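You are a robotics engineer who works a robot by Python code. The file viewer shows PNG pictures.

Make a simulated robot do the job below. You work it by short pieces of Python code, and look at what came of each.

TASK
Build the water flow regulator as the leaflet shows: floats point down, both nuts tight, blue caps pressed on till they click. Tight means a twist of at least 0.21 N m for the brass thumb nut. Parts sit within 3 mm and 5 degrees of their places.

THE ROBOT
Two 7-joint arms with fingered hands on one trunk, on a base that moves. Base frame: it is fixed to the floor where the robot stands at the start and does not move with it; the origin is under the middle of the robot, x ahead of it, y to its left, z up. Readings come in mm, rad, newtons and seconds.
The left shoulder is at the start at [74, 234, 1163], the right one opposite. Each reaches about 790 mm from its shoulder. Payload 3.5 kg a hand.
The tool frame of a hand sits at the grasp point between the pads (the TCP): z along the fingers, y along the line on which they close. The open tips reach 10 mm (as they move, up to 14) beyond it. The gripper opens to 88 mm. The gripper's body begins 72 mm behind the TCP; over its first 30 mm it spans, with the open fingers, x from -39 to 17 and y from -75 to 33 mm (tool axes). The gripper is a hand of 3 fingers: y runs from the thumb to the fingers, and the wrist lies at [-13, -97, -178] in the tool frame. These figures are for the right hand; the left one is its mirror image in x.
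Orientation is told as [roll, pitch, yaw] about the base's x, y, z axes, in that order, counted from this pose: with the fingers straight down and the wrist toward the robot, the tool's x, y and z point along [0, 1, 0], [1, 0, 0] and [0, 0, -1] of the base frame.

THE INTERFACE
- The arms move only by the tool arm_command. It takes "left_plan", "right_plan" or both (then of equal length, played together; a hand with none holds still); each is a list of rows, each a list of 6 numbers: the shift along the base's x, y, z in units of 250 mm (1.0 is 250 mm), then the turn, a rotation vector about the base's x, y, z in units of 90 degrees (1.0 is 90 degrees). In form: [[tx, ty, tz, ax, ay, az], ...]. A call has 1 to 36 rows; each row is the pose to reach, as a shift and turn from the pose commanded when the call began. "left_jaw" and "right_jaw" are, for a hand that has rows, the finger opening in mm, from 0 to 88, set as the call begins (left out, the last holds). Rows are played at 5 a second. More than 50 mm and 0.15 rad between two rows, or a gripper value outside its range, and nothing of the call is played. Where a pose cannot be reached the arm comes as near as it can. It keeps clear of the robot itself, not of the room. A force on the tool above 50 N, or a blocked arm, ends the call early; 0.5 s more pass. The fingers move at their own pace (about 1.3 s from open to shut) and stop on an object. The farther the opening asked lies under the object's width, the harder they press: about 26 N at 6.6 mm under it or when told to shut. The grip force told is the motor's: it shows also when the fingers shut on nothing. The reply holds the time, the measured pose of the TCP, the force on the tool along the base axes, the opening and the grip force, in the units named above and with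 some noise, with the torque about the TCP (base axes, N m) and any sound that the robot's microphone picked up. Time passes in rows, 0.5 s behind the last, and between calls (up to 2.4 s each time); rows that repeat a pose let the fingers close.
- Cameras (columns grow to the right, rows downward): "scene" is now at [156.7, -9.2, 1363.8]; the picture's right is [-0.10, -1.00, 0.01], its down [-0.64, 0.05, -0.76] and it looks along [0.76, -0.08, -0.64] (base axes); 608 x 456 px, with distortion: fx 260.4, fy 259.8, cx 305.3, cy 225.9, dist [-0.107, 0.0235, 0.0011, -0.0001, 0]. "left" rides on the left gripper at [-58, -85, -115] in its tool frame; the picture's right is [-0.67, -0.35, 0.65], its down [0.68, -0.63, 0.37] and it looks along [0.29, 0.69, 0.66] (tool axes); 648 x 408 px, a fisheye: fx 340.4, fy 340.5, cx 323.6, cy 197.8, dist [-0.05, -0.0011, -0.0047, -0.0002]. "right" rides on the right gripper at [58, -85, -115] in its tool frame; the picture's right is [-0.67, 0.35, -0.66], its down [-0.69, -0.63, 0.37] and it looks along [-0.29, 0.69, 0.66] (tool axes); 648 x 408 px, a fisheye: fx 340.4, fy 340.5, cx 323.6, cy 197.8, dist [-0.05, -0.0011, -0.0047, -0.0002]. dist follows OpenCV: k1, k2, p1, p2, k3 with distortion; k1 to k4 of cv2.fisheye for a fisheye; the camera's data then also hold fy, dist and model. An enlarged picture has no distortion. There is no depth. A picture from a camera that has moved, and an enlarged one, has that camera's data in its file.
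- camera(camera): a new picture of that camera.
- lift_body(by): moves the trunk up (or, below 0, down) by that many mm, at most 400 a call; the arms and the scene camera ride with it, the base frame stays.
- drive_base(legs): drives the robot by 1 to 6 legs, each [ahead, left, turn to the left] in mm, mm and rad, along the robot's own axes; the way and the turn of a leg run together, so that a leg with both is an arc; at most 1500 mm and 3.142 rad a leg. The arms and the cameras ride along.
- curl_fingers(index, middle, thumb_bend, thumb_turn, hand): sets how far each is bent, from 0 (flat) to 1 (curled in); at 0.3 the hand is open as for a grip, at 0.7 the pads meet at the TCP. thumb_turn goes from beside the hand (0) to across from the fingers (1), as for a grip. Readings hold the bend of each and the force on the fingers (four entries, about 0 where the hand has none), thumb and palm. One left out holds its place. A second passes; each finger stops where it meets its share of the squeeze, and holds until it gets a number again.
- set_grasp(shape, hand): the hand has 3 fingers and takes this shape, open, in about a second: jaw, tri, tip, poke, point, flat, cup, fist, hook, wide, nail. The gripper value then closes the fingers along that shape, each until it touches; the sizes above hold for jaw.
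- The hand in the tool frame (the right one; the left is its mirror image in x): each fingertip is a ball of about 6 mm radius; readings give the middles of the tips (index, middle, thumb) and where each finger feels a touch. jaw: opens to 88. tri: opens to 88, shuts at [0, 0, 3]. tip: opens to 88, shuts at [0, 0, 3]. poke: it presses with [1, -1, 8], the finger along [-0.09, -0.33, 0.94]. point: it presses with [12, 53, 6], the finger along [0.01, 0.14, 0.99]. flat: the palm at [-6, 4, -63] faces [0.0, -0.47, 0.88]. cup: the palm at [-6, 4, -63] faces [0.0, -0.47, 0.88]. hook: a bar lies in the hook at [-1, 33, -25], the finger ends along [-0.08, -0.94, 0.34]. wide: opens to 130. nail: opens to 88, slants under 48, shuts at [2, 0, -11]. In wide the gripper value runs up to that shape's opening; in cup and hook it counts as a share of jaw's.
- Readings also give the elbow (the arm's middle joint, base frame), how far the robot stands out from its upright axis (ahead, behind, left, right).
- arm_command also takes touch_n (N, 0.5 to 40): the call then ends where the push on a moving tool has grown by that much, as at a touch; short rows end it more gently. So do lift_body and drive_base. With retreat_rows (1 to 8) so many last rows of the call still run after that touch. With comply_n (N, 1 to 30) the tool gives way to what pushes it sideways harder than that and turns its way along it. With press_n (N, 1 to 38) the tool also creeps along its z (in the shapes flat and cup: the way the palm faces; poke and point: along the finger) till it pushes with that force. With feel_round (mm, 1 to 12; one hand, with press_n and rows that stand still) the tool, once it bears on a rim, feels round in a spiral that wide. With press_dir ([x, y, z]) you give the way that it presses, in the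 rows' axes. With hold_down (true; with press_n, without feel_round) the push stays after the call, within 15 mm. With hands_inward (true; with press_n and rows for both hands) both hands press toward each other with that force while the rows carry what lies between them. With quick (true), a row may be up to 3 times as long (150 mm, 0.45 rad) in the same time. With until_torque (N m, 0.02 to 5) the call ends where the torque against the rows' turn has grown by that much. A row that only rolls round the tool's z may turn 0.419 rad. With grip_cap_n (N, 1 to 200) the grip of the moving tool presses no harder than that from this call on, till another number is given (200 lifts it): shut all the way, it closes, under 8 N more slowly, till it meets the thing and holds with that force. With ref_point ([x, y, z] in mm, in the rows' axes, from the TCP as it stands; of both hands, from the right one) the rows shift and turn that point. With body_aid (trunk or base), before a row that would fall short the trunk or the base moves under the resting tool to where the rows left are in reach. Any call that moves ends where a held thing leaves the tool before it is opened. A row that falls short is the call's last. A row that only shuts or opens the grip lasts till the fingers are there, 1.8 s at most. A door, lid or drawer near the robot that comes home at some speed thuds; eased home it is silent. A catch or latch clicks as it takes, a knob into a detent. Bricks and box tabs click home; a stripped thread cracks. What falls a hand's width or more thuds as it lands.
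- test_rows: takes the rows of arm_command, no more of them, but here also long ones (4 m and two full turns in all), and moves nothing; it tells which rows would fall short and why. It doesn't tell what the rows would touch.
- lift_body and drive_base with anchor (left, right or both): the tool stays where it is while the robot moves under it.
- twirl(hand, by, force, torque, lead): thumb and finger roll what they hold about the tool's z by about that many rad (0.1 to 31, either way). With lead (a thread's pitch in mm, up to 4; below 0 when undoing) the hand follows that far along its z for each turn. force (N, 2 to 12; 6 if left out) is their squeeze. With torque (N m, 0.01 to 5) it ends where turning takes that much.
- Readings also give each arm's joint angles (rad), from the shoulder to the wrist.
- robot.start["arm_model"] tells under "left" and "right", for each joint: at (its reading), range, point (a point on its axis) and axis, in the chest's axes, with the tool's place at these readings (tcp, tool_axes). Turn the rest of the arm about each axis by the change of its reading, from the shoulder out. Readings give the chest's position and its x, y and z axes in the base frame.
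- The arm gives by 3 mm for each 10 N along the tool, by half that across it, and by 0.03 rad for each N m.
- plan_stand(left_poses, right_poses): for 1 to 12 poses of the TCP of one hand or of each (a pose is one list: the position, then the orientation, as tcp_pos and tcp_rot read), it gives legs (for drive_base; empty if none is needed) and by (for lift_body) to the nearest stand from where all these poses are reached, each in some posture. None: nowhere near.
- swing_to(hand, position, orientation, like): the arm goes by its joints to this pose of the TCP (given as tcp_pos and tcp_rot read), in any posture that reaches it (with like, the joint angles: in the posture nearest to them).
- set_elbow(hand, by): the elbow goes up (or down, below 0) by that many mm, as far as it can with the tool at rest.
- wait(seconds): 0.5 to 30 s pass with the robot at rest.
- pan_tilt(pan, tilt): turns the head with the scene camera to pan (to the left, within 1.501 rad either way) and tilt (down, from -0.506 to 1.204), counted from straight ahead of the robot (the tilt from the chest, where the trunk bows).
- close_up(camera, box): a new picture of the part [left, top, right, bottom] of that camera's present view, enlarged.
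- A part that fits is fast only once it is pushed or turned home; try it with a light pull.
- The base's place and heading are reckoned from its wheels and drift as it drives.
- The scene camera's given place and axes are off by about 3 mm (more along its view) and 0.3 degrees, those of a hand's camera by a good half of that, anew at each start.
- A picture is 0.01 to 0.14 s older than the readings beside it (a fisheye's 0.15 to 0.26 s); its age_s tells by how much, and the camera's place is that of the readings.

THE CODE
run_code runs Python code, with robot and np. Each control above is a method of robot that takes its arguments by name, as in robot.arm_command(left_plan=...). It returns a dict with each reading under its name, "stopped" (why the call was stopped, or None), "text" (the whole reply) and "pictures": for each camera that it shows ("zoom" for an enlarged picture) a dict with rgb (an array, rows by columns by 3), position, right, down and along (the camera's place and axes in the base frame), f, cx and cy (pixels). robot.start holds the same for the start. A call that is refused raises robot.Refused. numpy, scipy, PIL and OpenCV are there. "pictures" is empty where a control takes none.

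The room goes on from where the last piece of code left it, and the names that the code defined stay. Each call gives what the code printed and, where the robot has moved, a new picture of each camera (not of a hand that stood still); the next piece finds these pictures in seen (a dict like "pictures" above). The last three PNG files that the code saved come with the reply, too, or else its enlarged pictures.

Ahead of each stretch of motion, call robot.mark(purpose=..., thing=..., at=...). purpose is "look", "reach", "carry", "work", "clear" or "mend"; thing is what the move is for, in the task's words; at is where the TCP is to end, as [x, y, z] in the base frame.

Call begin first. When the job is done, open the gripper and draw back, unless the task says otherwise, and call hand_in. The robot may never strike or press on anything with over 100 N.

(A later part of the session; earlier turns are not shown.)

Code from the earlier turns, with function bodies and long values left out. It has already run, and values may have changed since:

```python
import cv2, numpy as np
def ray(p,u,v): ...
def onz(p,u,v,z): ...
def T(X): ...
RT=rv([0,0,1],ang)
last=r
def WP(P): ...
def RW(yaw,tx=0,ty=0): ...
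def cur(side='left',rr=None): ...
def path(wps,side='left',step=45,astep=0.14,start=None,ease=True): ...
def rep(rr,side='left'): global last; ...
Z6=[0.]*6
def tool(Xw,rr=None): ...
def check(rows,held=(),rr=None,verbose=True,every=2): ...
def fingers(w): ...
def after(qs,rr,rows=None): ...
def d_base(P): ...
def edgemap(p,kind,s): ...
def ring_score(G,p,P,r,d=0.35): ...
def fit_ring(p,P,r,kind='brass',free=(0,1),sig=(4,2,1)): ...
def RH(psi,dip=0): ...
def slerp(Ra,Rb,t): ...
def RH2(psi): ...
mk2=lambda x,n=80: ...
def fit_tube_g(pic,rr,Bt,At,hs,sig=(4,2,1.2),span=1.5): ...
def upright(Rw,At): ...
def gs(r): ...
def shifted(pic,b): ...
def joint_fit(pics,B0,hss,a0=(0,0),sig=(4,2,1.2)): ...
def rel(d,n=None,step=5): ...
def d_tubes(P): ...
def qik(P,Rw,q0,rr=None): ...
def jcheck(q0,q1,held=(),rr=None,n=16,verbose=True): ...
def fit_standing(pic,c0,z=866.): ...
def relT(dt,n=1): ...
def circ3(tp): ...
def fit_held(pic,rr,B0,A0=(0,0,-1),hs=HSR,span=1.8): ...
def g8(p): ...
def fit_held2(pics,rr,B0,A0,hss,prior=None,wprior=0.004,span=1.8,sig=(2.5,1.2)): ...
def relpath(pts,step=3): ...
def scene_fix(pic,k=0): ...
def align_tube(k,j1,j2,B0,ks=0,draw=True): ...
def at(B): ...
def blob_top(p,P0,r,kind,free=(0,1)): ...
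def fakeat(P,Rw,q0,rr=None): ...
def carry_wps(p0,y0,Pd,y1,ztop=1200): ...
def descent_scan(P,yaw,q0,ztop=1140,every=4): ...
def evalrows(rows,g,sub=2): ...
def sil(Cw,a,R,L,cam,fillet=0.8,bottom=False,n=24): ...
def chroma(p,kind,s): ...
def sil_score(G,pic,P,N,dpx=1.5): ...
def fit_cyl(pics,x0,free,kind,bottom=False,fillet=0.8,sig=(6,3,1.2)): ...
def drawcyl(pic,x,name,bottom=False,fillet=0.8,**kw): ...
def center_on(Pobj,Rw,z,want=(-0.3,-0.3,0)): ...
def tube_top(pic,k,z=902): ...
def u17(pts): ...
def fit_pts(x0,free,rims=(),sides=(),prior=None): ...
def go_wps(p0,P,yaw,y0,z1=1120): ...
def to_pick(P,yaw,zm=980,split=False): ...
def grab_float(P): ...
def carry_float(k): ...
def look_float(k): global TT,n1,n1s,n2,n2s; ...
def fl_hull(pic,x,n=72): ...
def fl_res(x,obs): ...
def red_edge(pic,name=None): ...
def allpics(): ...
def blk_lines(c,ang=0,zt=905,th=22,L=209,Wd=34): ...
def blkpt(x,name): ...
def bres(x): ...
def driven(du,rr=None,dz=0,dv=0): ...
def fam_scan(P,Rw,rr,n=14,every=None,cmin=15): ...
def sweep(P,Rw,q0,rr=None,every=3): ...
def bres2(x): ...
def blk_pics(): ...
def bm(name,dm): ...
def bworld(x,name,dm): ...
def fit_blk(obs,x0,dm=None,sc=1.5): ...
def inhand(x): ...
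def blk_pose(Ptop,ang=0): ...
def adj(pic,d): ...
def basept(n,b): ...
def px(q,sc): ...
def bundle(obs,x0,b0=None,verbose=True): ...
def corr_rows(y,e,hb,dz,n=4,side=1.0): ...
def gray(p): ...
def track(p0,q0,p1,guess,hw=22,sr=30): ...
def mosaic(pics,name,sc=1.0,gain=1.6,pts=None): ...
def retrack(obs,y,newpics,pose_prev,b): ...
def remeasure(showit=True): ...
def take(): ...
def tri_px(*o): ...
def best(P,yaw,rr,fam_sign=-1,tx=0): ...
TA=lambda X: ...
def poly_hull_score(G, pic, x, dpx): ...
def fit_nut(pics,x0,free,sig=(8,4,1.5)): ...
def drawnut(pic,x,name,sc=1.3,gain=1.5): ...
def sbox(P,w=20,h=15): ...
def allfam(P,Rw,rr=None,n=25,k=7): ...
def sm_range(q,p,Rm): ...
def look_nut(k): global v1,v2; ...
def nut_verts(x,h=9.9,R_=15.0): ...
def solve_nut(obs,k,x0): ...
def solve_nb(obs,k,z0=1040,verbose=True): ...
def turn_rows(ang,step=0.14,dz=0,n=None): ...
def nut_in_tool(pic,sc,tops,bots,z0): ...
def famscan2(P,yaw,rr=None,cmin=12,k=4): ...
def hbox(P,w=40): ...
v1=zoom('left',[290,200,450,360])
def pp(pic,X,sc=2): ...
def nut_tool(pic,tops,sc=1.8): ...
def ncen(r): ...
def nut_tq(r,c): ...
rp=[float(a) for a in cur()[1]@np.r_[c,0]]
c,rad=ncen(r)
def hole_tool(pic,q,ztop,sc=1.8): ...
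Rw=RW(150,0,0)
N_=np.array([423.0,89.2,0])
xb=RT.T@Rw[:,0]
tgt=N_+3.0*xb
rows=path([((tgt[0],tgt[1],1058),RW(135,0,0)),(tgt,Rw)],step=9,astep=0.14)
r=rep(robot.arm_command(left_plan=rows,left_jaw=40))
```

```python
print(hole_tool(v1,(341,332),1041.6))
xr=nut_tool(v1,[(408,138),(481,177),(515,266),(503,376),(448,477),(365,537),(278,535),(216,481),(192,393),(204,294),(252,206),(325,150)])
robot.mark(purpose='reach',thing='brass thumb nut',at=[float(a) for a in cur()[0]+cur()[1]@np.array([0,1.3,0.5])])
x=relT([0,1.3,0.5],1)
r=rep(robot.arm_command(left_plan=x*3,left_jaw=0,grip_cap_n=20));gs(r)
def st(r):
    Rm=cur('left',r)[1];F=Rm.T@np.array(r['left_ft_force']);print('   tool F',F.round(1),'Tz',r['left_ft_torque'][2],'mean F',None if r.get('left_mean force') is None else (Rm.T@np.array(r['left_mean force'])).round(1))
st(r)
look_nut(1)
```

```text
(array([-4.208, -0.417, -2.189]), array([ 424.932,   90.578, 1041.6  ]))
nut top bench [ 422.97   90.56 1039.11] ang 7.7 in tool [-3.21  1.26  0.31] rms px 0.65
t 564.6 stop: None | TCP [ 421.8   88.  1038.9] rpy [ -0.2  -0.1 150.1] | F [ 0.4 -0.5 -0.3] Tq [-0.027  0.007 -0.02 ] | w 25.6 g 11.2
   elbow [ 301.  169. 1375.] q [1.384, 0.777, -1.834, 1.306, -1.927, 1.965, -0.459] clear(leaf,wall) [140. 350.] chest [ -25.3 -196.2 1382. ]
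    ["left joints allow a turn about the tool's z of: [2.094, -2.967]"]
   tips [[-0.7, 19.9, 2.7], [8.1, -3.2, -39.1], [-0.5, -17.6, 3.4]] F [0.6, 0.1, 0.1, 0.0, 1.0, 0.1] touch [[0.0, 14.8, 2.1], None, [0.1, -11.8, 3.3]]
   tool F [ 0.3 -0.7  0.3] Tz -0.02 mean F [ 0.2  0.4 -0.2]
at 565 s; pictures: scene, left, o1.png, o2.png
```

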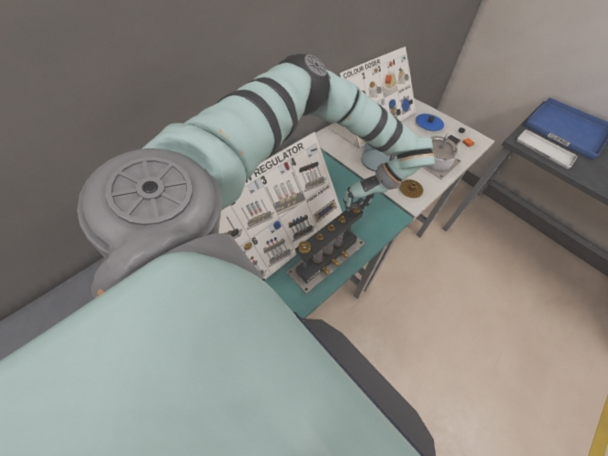

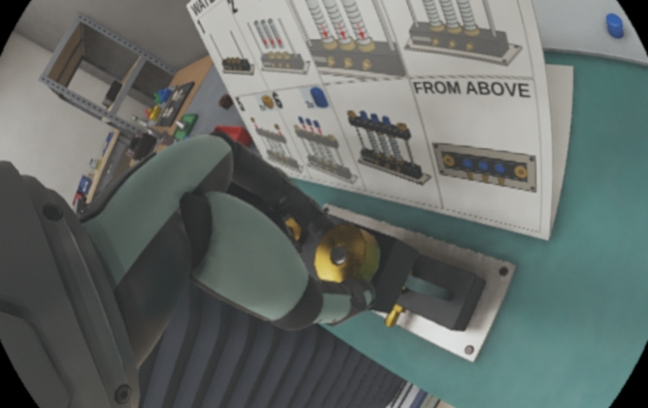

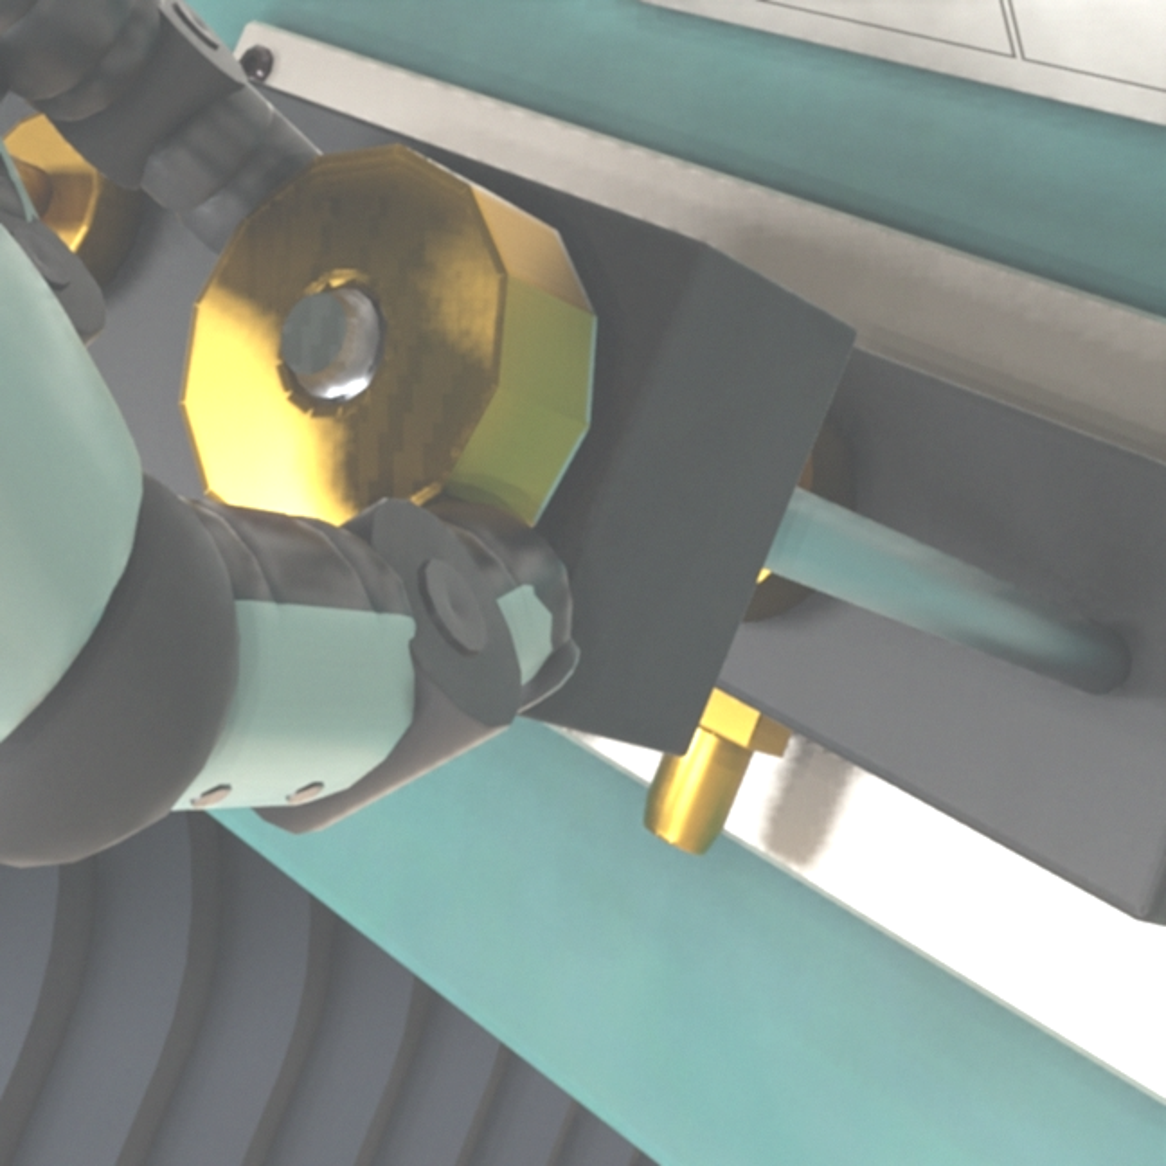

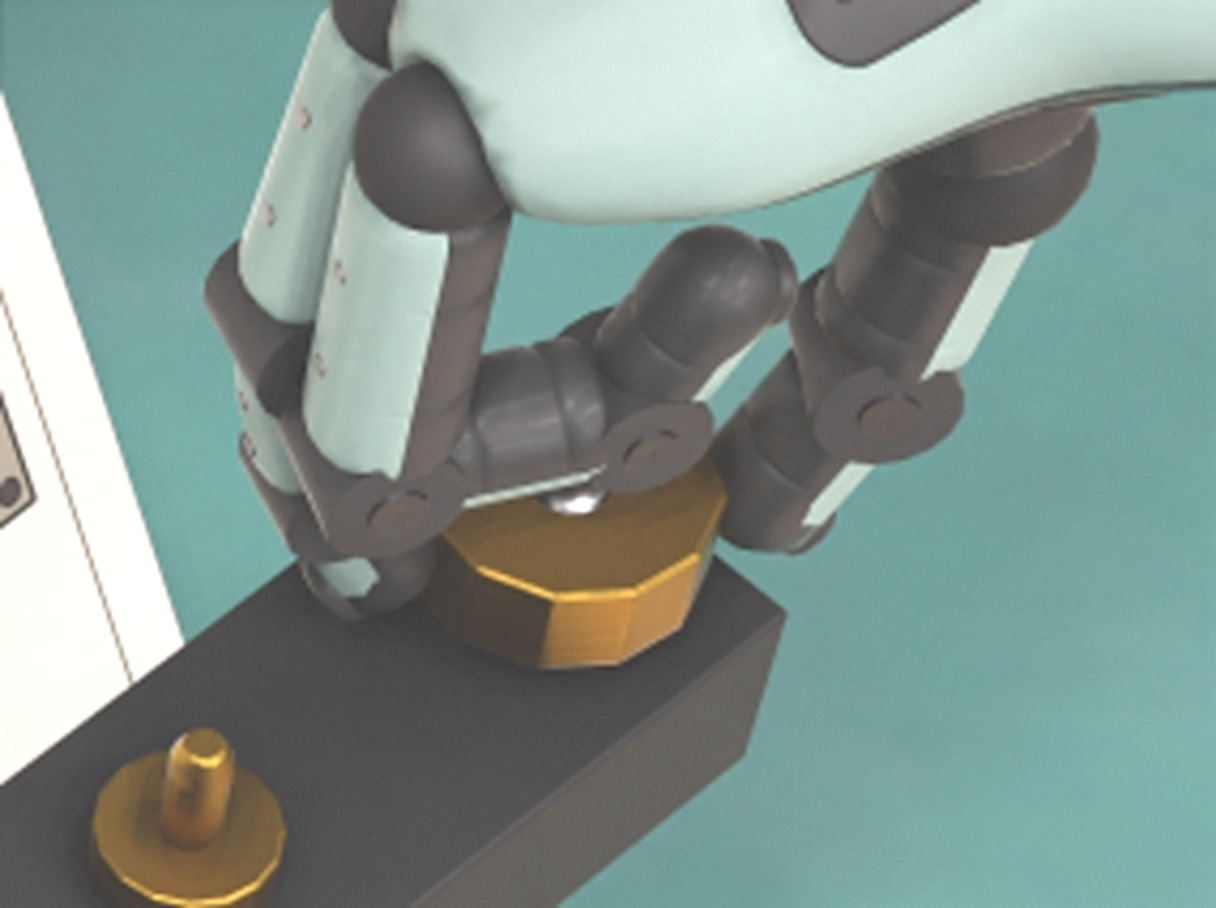

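```python
robot.mark(purpose='work',thing='brass thumb nut',at=[float(a) for a in cur()[0]])
rp=[float(a) for a in cur()[1]@np.array([-2.5,1.0,0])]
rows=[Z6]*2+turn_rows(0.25,step=0.05)
r=rep(robot.arm_command(left_plan=rows,until_torque=0.3,ref_point=rp));gs(r);st(r)
look_nut(1)
```

```text
t 566.5 stop: None | TCP [ 420.5   88.1 1038.8] rpy [  0.1  -0.3 136. ] | F [-1.5 -3.1  0.2] Tq [-0.039 -0.012  0.2  ] | w 21.4 g 19.3
   elbow [ 303.  167. 1382.] q [1.426, 0.773, -1.894, 1.398, -2.0, 1.92, -0.56] clear(leaf,wall) [137. 356.] chest [ -25.1 -198.4 1383.2]
    ["left joints allow a turn about the tool's z of: [1.745, -2.967]"]
   tips [[-1.0, 16.7, 2.8], [6.9, -1.1, -49.4], [-4.2, -16.2, 2.4]] F [18.8, 0.1, 0.0, 0.0, 19.5, 0.1] touch [[-0.4, 15.2, 2.9], None, [-3.2, -12.9, 2.2]]
   tool F [ 3.3 -1.1 -0.2] Tz 0.2 mean F None
at 566 s; pictures: scene, left, o1.png, o2.png
```

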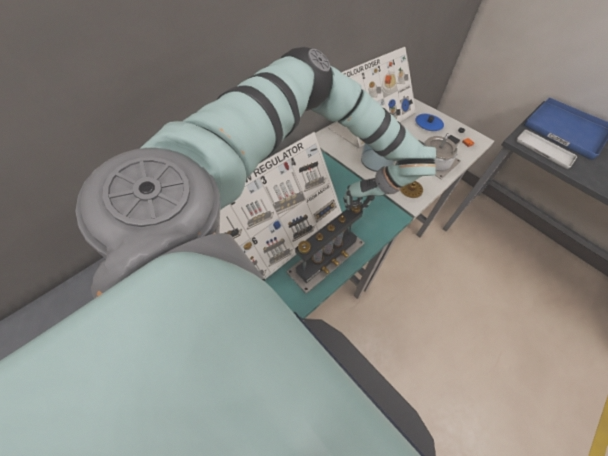

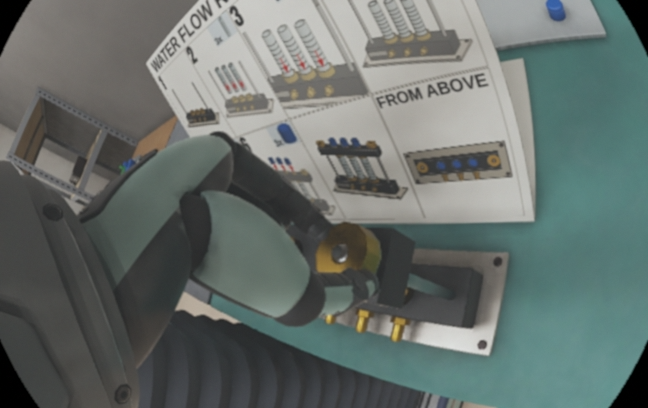

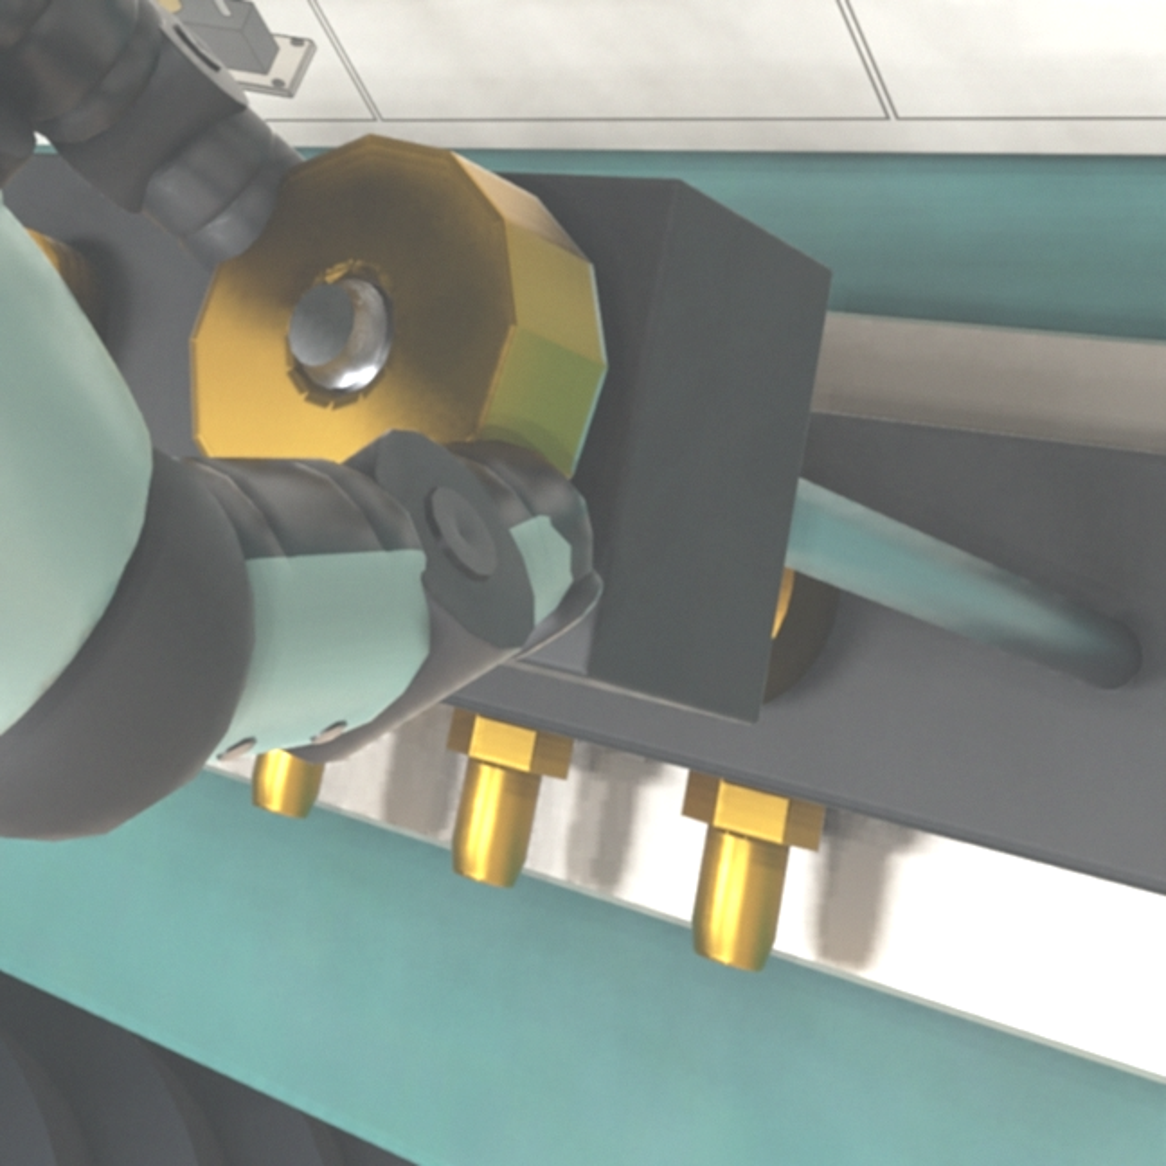

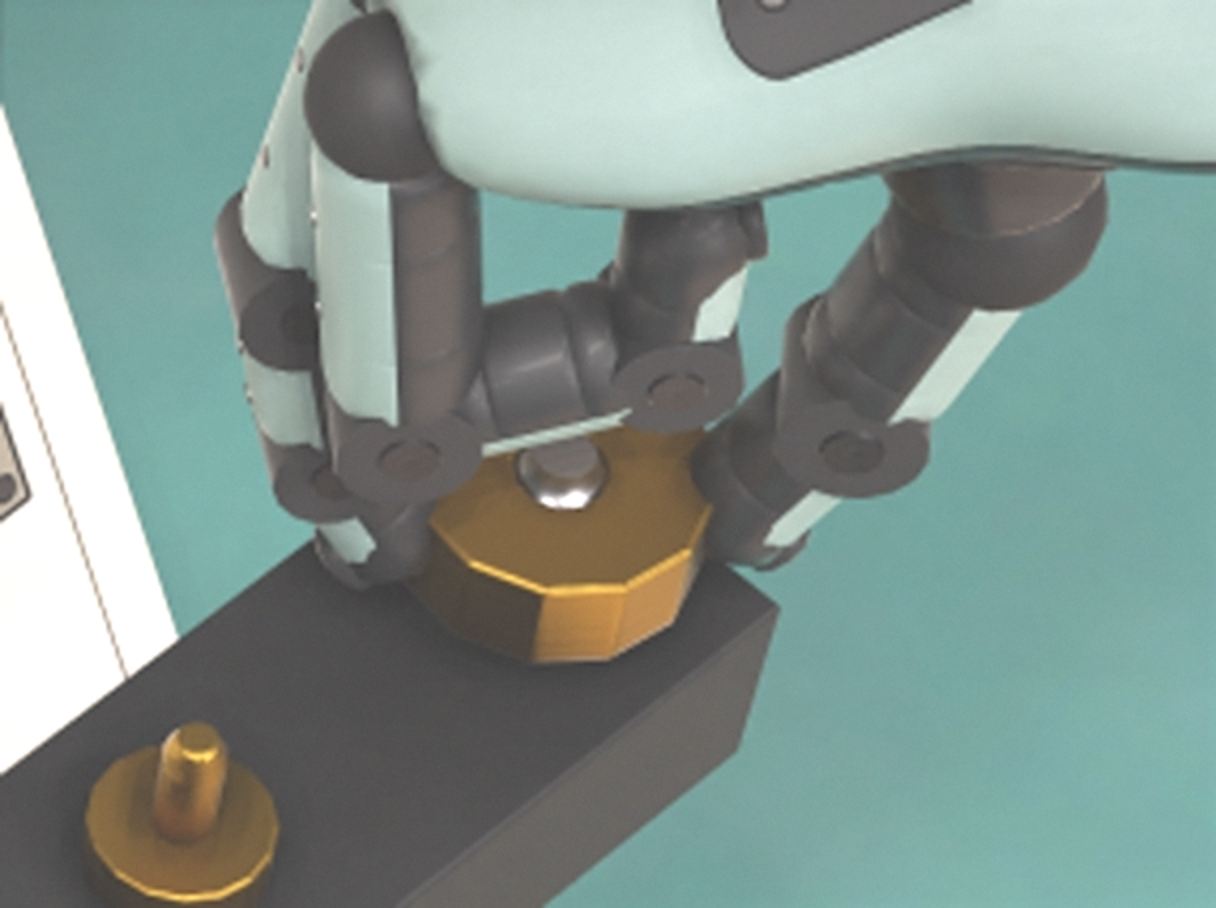

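```python
rp=[float(a) for a in cur()[1]@np.array([-3.0,1.0,0])]
r=rep(robot.arm_command(left_plan=turn_rows(0.2,step=0.04),until_torque=0.12,ref_point=rp));gs(r);st(r)
look_nut(1)
```

```text
t 568.5 stop: None | TCP [ 419.5   88.5 1038.9] rpy [ -0.1  -0.5 124.7] | F [ 1.4 -1.9  0.1] Tq [-0.056 -0.023  0.31 ] | w 21.1 g 19.6
   elbow [ 308.  165. 1394.] q [1.461, 0.777, -1.941, 1.487, -2.068, 1.874, -0.621] clear(leaf,wall) [131. 355.] chest [ -24.5 -196.5 1381.8]
    ["left joints allow a turn about the tool's z of: [1.571, -3.316]"]
   tips [[-1.0, 16.7, 2.8], [6.9, -1.1, -49.4], [-3.2, -16.4, 3.1]] F [19.7, 0.1, 0.1, 0.0, 22.9, 0.0] touch [[0.5, 14.2, 3.4], None, [-2.3, -14.2, 2.0]]
   tool F [-0.1 -2.3 -0.1] Tz 0.31 mean F None
at 569 s; pictures: scene, left, o1.png, o2.png
```

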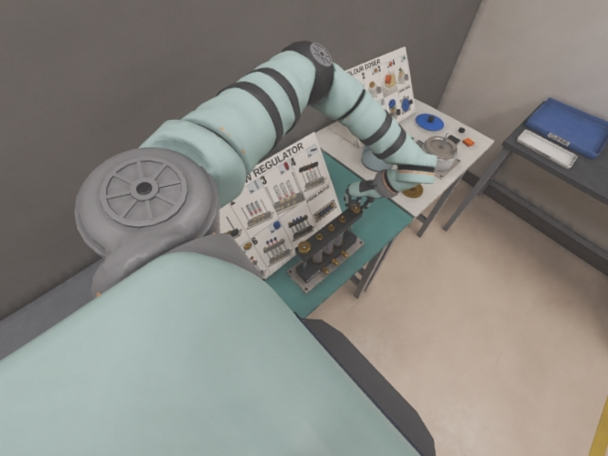

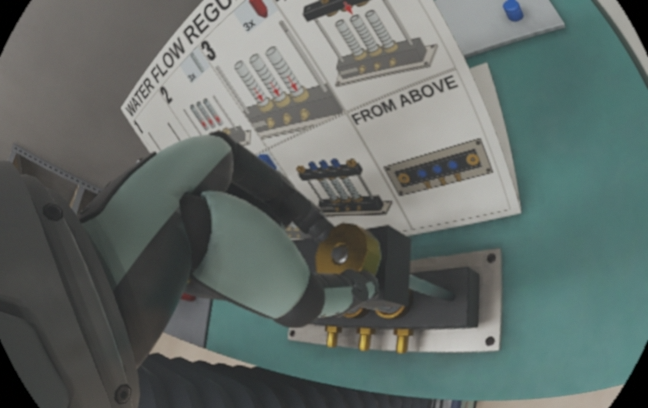

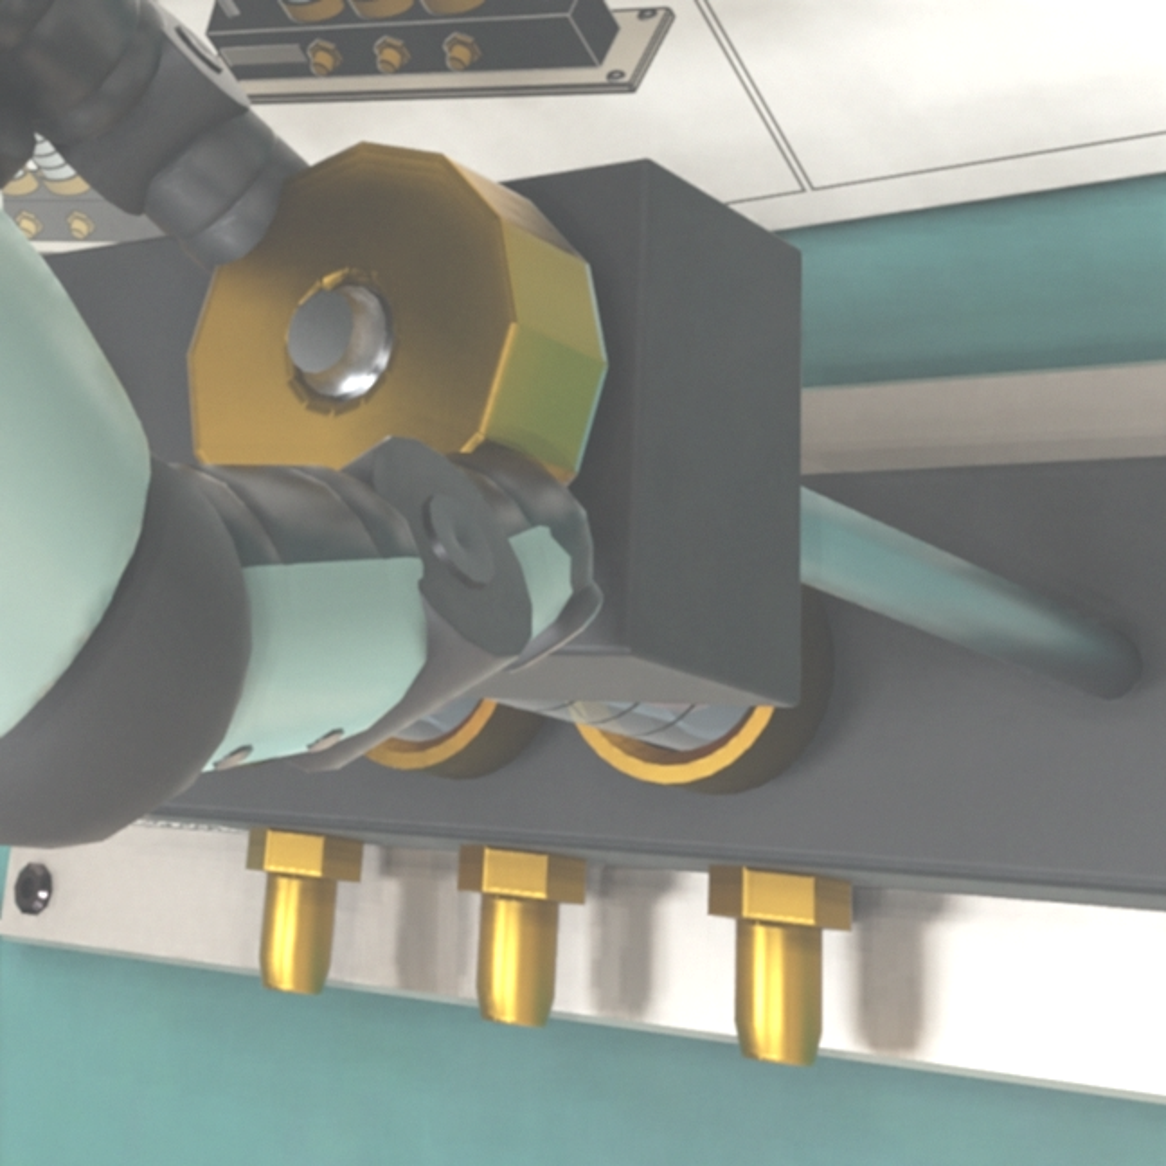

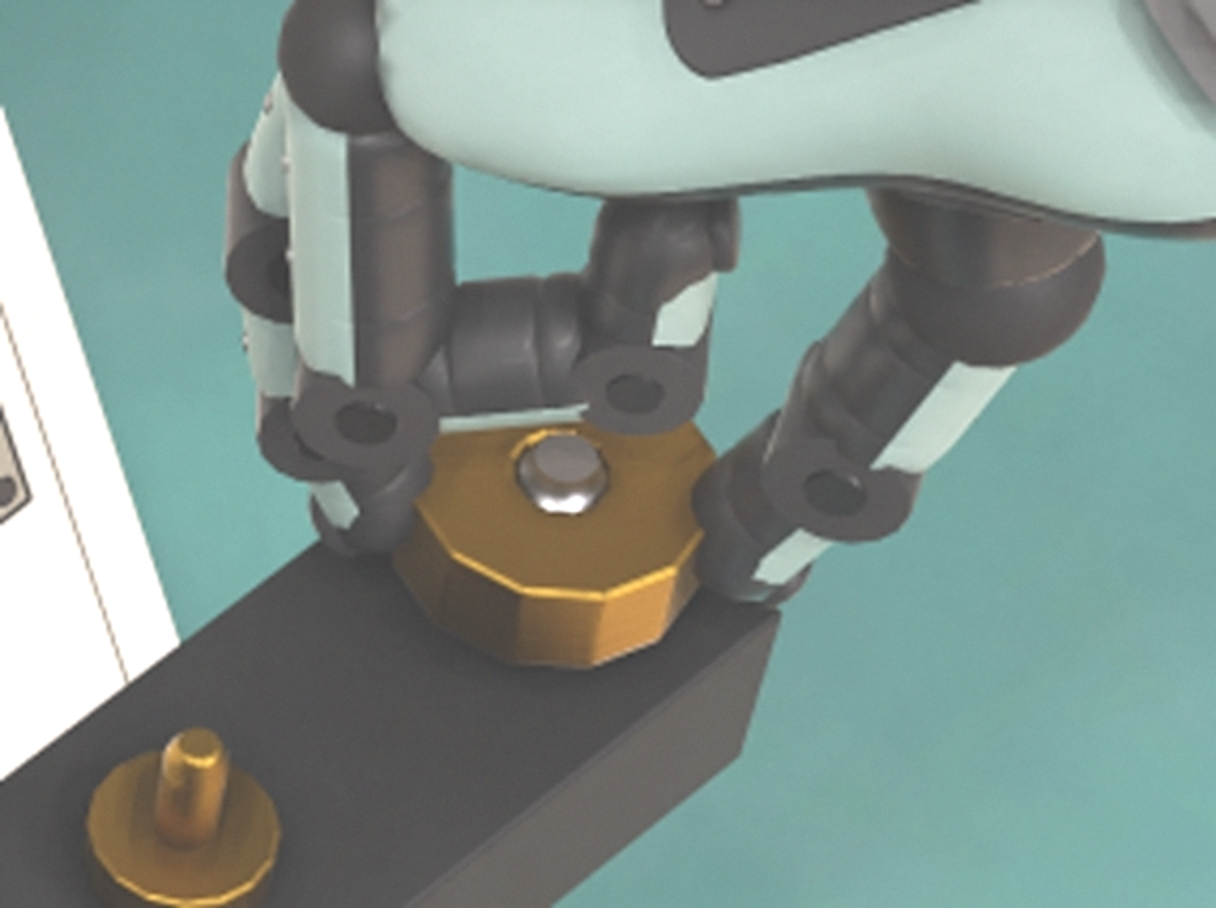

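```python
r=rep(robot.wait(seconds=0.5));st(r)
Rw=RW(-80,0,0)
NL=np.array([243.0,89.2,0]);xb=RT.T@Rw[:,0]
tgt=NL+3.0*xb;tgt[2]=1039.3;print(tgt)
wps=[((421,89,1062),RW(126,0,0)),((395,89,1072),RW(150,0,0)),((335,89,1072),RW(205,0,0)),((268,89.5,1072),RW(262,0,0)),((tgt[0],tgt[1],1060),RW(279,0,0)),(tgt,Rw)]
rows=path(wps,step=22,astep=0.145)
rows=[Z6,Z6]+rows
qs=check(rows,every=3)
p0=T(cur()[0])
print(np.array([(p0+RT.T@np.array(x[:3])*250).round(0) for x in rows])[::2])
```

```text
t 569.0 stop: None | TCP [ 420.7   89.1 1039.6] rpy [ -0.1  -0.5 124.7] | F [ 3.  -2.  -0.5] Tq [-0.056 -0.023  0.29 ] | w 21.0 g 20.1
   elbow [ 308.  165. 1394.] q [1.461, 0.777, -1.941, 1.487, -2.07, 1.874, -0.621] clear(leaf,wall) [131. 355.] chest [ -24.  -196.3 1381.8]
   tool F [-1.3 -3.4  0.5] Tz 0.29 mean F [-0.2 -2.6 -0.2]
[ 245.954   89.721 1039.3  ]
0 [ 418.   89. 1041.] elb [ 306.  164. 1394.] [ 1.46  0.78 -1.94  1.49 -2.07  1.87 -0.62] leaf,wall,rod,held [131. 355.  29. -18.] lim 0.62
3 [ 416.   89. 1067.] elb [ 302.  173. 1411.] [ 1.5   0.83 -1.92  1.52 -2.03  1.93 -0.6 ] leaf,wall,rod,held [145. 346.  49.  -2.] lim 0.65
6 [ 389.   89. 1073.] elb [ 287.  199. 1400.] [ 1.43  0.91 -1.81  1.53 -1.9   1.98 -0.32] leaf,wall,rod,held [156. 320.  50.   4.] lim 0.76
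9 [ 362.   89. 1073.] elb [ 262.  233. 1385.] [ 1.3   1.03 -1.66  1.58 -1.76  1.92  0.04] leaf,wall,rod,held [151. 286.  48.   3.] lim 0.91
12 [ 336.   89. 1073.] elb [ 224.  271. 1374.] [ 1.15  1.17 -1.5   1.69 -1.61  1.75  0.45] leaf,wall,rod,held [120. 248.  51.   0.] lim 0.82
15 [ 308.   89. 1073.] elb [ 176.  305. 1373.] [ 0.98  1.33 -1.37  1.85 -1.46  1.47  0.87] leaf,wall,rod,held [105. 214.  51.   4.] lim 0.66
18 [ 280.   89. 1073.] elb [ 123.  329. 1388.] [ 0.82  1.51 -1.29  2.05 -1.34  1.1   1.29] leaf,wall,rod,held [105. 190.  56.   4.] lim 0.47
21 [ 248.   89. 1068.] elb [  78.  340. 1414.] [ 0.67  1.68 -1.3   2.25 -1.31  0.66  1.76] leaf,wall,rod,held [120. 179.  50.  -3.] lim 0.27
23 [ 244.   90. 1040.] elb [  79.  340. 1400.] [ 0.62  1.64 -1.34  2.23 -1.38  0.53  1.89] leaf,wall,rod,held [104. 179.  26. -22.] lim 0.28
rows 24 worst leaf,wall,rod/held,limit [103.04 178.42 -22.18   0.26]
[[ 421.   89. 1040.]
 [ 421.   89. 1050.]
 [ 409.   89. 1070.]
 [ 391.   89. 1072.]
 [ 373.   89. 1072.]
 [ 356.   89. 1072.]
 [ 338.   89. 1072.]
 [ 320.   89. 1072.]
 [ 301.   89. 1072.]
 [ 282.   89. 1072.]
 [ 262.   90. 1071.]
 [ 246.   90. 1050.]]
at 569 s; pictures: scene
```

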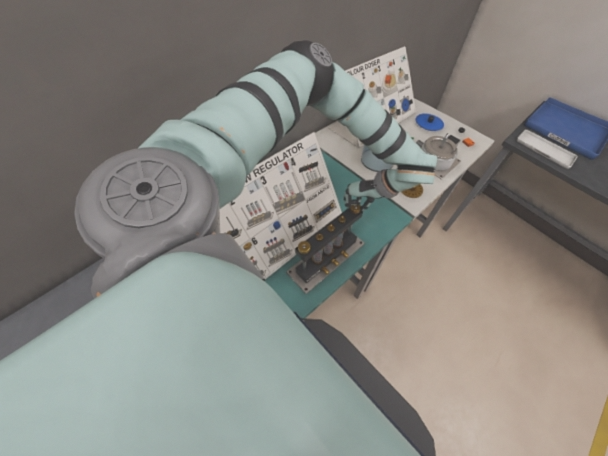

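```python
robot.mark(purpose='reach',thing='brass thumb nut',at=[float(a) for a in WP(tgt)])
r=rep(robot.arm_command(left_plan=rows,left_jaw=42));gs(r)
look_nut(0)
```

```text
t 575.2 stop: None | TCP [ 246.1   90.5 1036.4] rpy [ -0.4   0.3 -80.6] | F [ 0.4 -0.1  0.1] Tq [-0.014  0.003 -0.01 ] | w 42.6 g 0.1
   elbow [  78.  341. 1395.] q [0.559, 1.628, -1.269, 2.222, -1.415, 0.559, 1.895] clear(leaf,wall) [102. 176.] chest [ -27.2 -194.3 1382.8]
    ["left joints allow a turn about the tool's z of: [3.84, -0.175]"]
   tips [[0.4, 26.7, 3.1], [7.2, -3.3, -39.8], [0.2, -28.2, 3.7]] F [0.0, 0.0, 0.0, 0.0, 0.0, 0.0] touch None
at 575 s; pictures: scene, left, o1.png, o2.png
```

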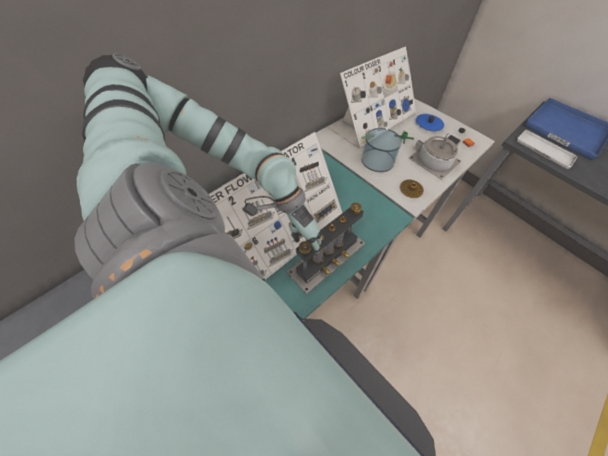

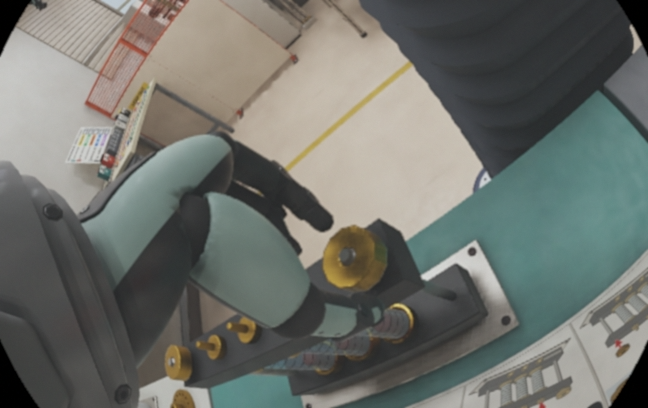

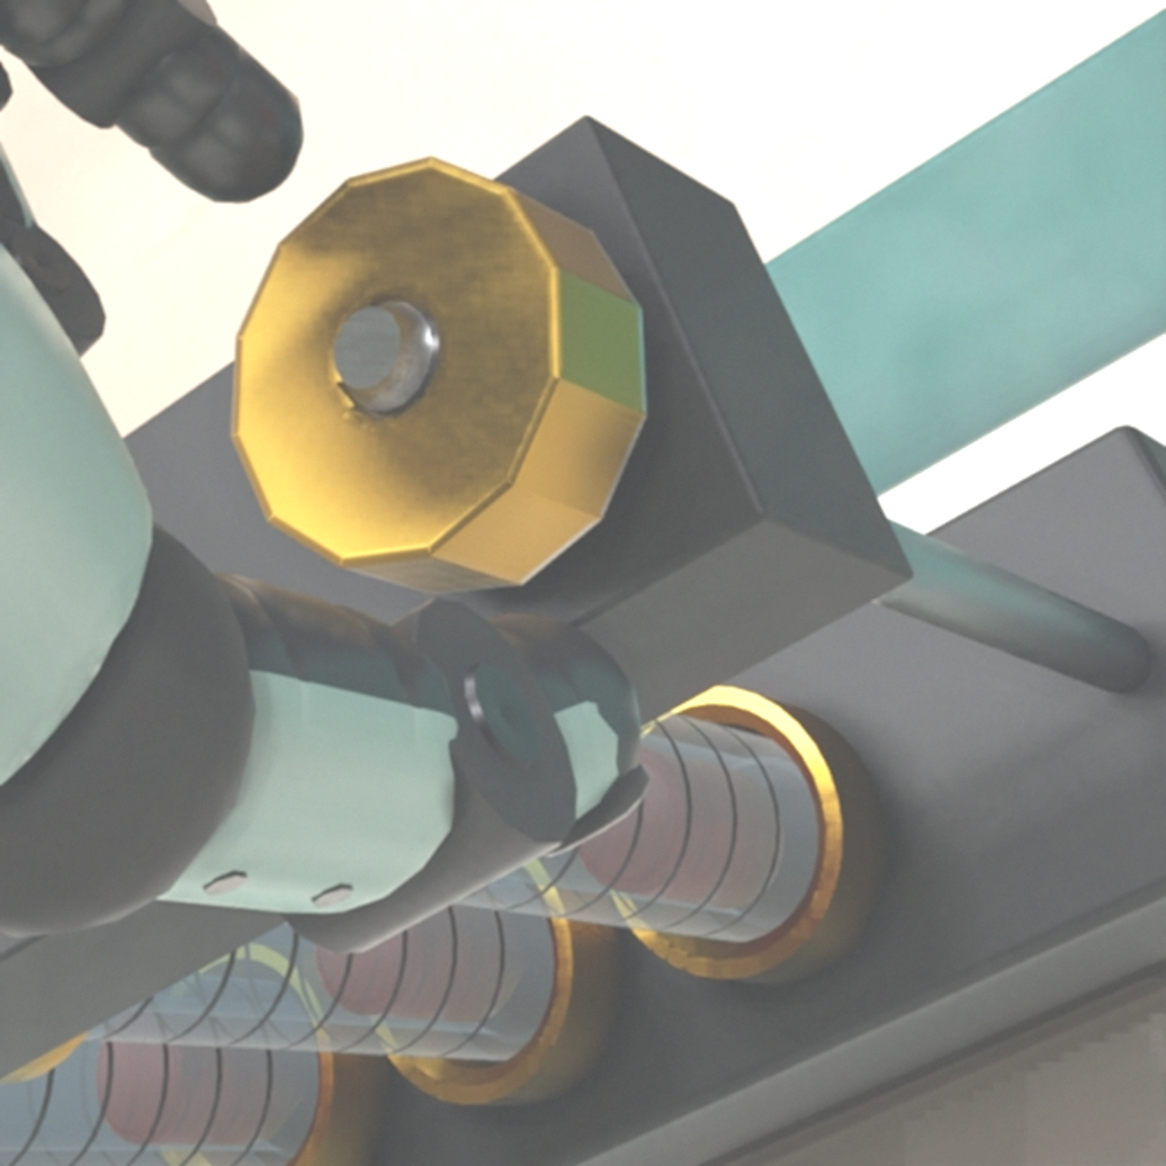

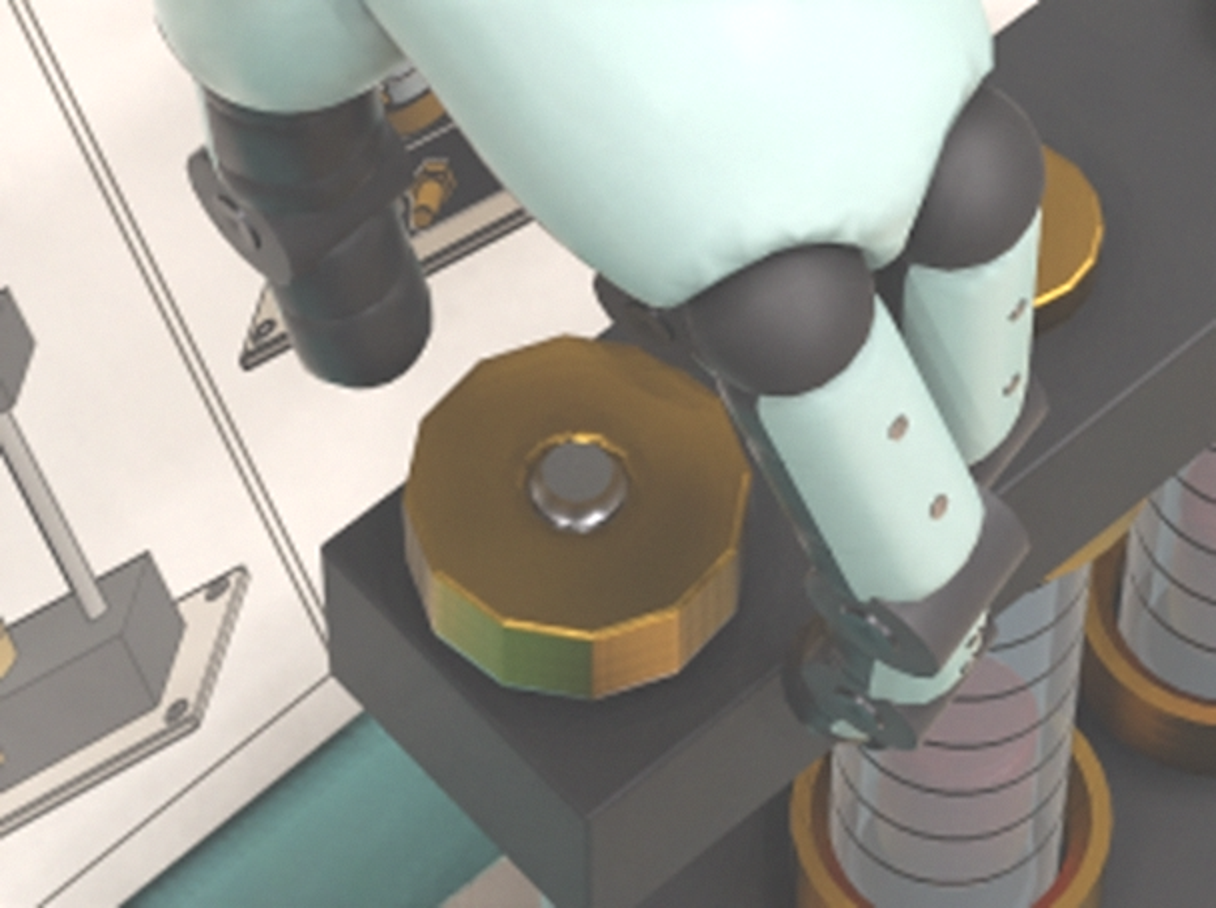

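```python
print(hole_tool(v1,(385,357),1041.6))
xr=nut_tool(v1,[(432,156),(510,189),(558,268),(558,378),(511,484),(431,552),(342,564),(270,520),(233,434),(238,337),(276,248),(345,181)])
```

```text
(array([-5.161, -2.297, -5.15 ]), array([ 240.689,   91.851, 1041.6  ]))
nut top bench [ 243.89   88.07 1035.59] ang 23.7 in tool [-2.57  1.99  0.82] rms px 0.89
at 575 s; pictures: none, as the robot has not moved
```

```python
def tool_pic(pic,X):
    Rm=cur()[1];return Rm.T@(np.array(X)-np.array(pic['position']))+np.array([-58,-85,-115.])
print('TCP by picture',T(np.array(v1['position'])-cur()[1]@np.array([-58,-85,-115.])).round(1))
print('left now ',tool_pic(v1,WP(xr[:3])).round(1), tool_pic(v1,onz(v1,*px((385,357),1.8),1041.6)).round(1))
def ray_tool(q,zt):
    o_,r_=ray(v1,*px(q,1.8));d=cur()[1].T@r_;return np.array([-58,-85,-115.])+d*(zt+115)/d[2]
for q in [(385,357),(341,332),(331,342),(340,340),(323,362),(329,383),(305,381)]:
    print(q,[ray_tool(q,z).round(1) for z in (-3,0,3)])
r=rep(robot.wait(seconds=0.5))
```

```text
TCP by picture [ 246.8   89.2 1038.5]
left now  [-3.   0.6  2.9] [-5.6 -3.7 -3. ]
(385, 357) [array([-5.6, -3.6, -3. ]), array([-4.2, -1.4,  0. ]), array([-2.8,  0.7,  3. ])]
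(341, 332) [array([-3.5,  0.5, -3. ]), array([-2. ,  2.8,  0. ]), array([-0.6,  5.1,  3. ])]
(331, 342) [array([-2.4,  0.5, -3. ]), array([-0.9,  2.8,  0. ]), array([0.6, 5. , 3. ])]
(340, 340) [array([-3.1,  0.1, -3. ]), array([-1.7,  2.3,  0. ]), array([-0.2,  4.6,  3. ])]
(323, 362) [array([-1.1, -0.3, -3. ]), array([0.4, 1.9, 0. ]), array([1.9, 4.2, 3. ])]
(329, 383) [array([-0.8, -2. , -3. ]), array([0.7, 0.2, 0. ]), array([2.2, 2.4, 3. ])]
(305, 381) [array([ 0.8, -0.5, -3. ]), array([2.4, 1.8, 0. ]), array([3.9, 4.1, 3. ])]
t 575.7 stop: None | TCP [ 245.2   90.8 1037.6] rpy [ -0.2   0.4 -80.7] | F [-0.9  0.1  0.3] Tq [ 0.033 -0.015 -0.02 ] | w 42.6 g 0.0
   elbow [  76.  341. 1394.] q [0.56, 1.628, -1.269, 2.222, -1.415, 0.56, 1.895] clear(leaf,wall) [103. 177.] chest [ -27.3 -195.7 1381.7]
at 576 s; pictures: scene
```

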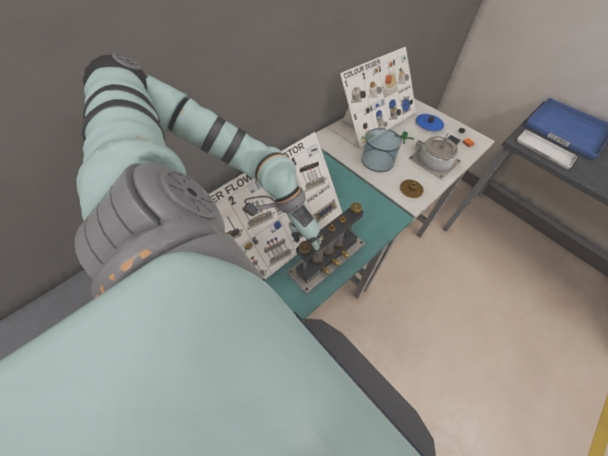

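```python
dt=[-2.5,-3.1,0]
robot.mark(purpose='reach',thing='brass thumb nut',at=[float(a) for a in cur()[0]+cur()[1]@np.array(dt)])
r=rep(robot.arm_command(left_plan=relT(dt,1),left_jaw=35))
r=rep(robot.arm_command(left_plan=[Z6],left_jaw=0,grip_cap_n=20));gs(r);st(r)
look_nut(0)
```

```text
t 576.4 stop: None | TCP [ 243.8   93.4 1036.2] rpy [ -0.1   0.4 -80.7] | F [-0.2 -1.9  0.2] Tq [-0.033  0.015  0.   ] | w 35.8 g 0.1
   elbow [  75.  342. 1394.] q [0.55, 1.639, -1.267, 2.225, -1.398, 0.555, 1.873] clear(leaf,wall) [101. 177.] chest [ -27.3 -195.7 1381.7]
    ["left joints allow a turn about the tool's z of: [3.665, -0.175]"]
t 578.2 stop: None | TCP [ 243.1   94.  1037.6] rpy [ -0.2   0.4 -80.8] | F [-0.6  1.2  0.2] Tq [-0.022 -0.002 -0.06 ] | w 23.8 g 19.7
   elbow [  75.  342. 1394.] q [0.55, 1.639, -1.267, 2.224, -1.396, 0.557, 1.869] clear(leaf,wall) [101. 177.] chest [ -27.6 -195.5 1381.7]
    ["left joints allow a turn about the tool's z of: [3.665, -0.175]"]
   tips [[0.5, 19.7, 3.0], [7.2, -2.5, -45.9], [-0.3, -14.1, 2.2]] F [16.4, 0.1, 0.0, 0.0, 17.7, 0.1] touch [[0.6, 18.4, 2.3], None, [0.3, -9.9, 1.8]]
   tool F [-0.4 -1.2 -0.2] Tz -0.06 mean F [-0.4 -0.4 -0.1]
at 578 s; pictures: scene, left, o1.png, o2.png
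```

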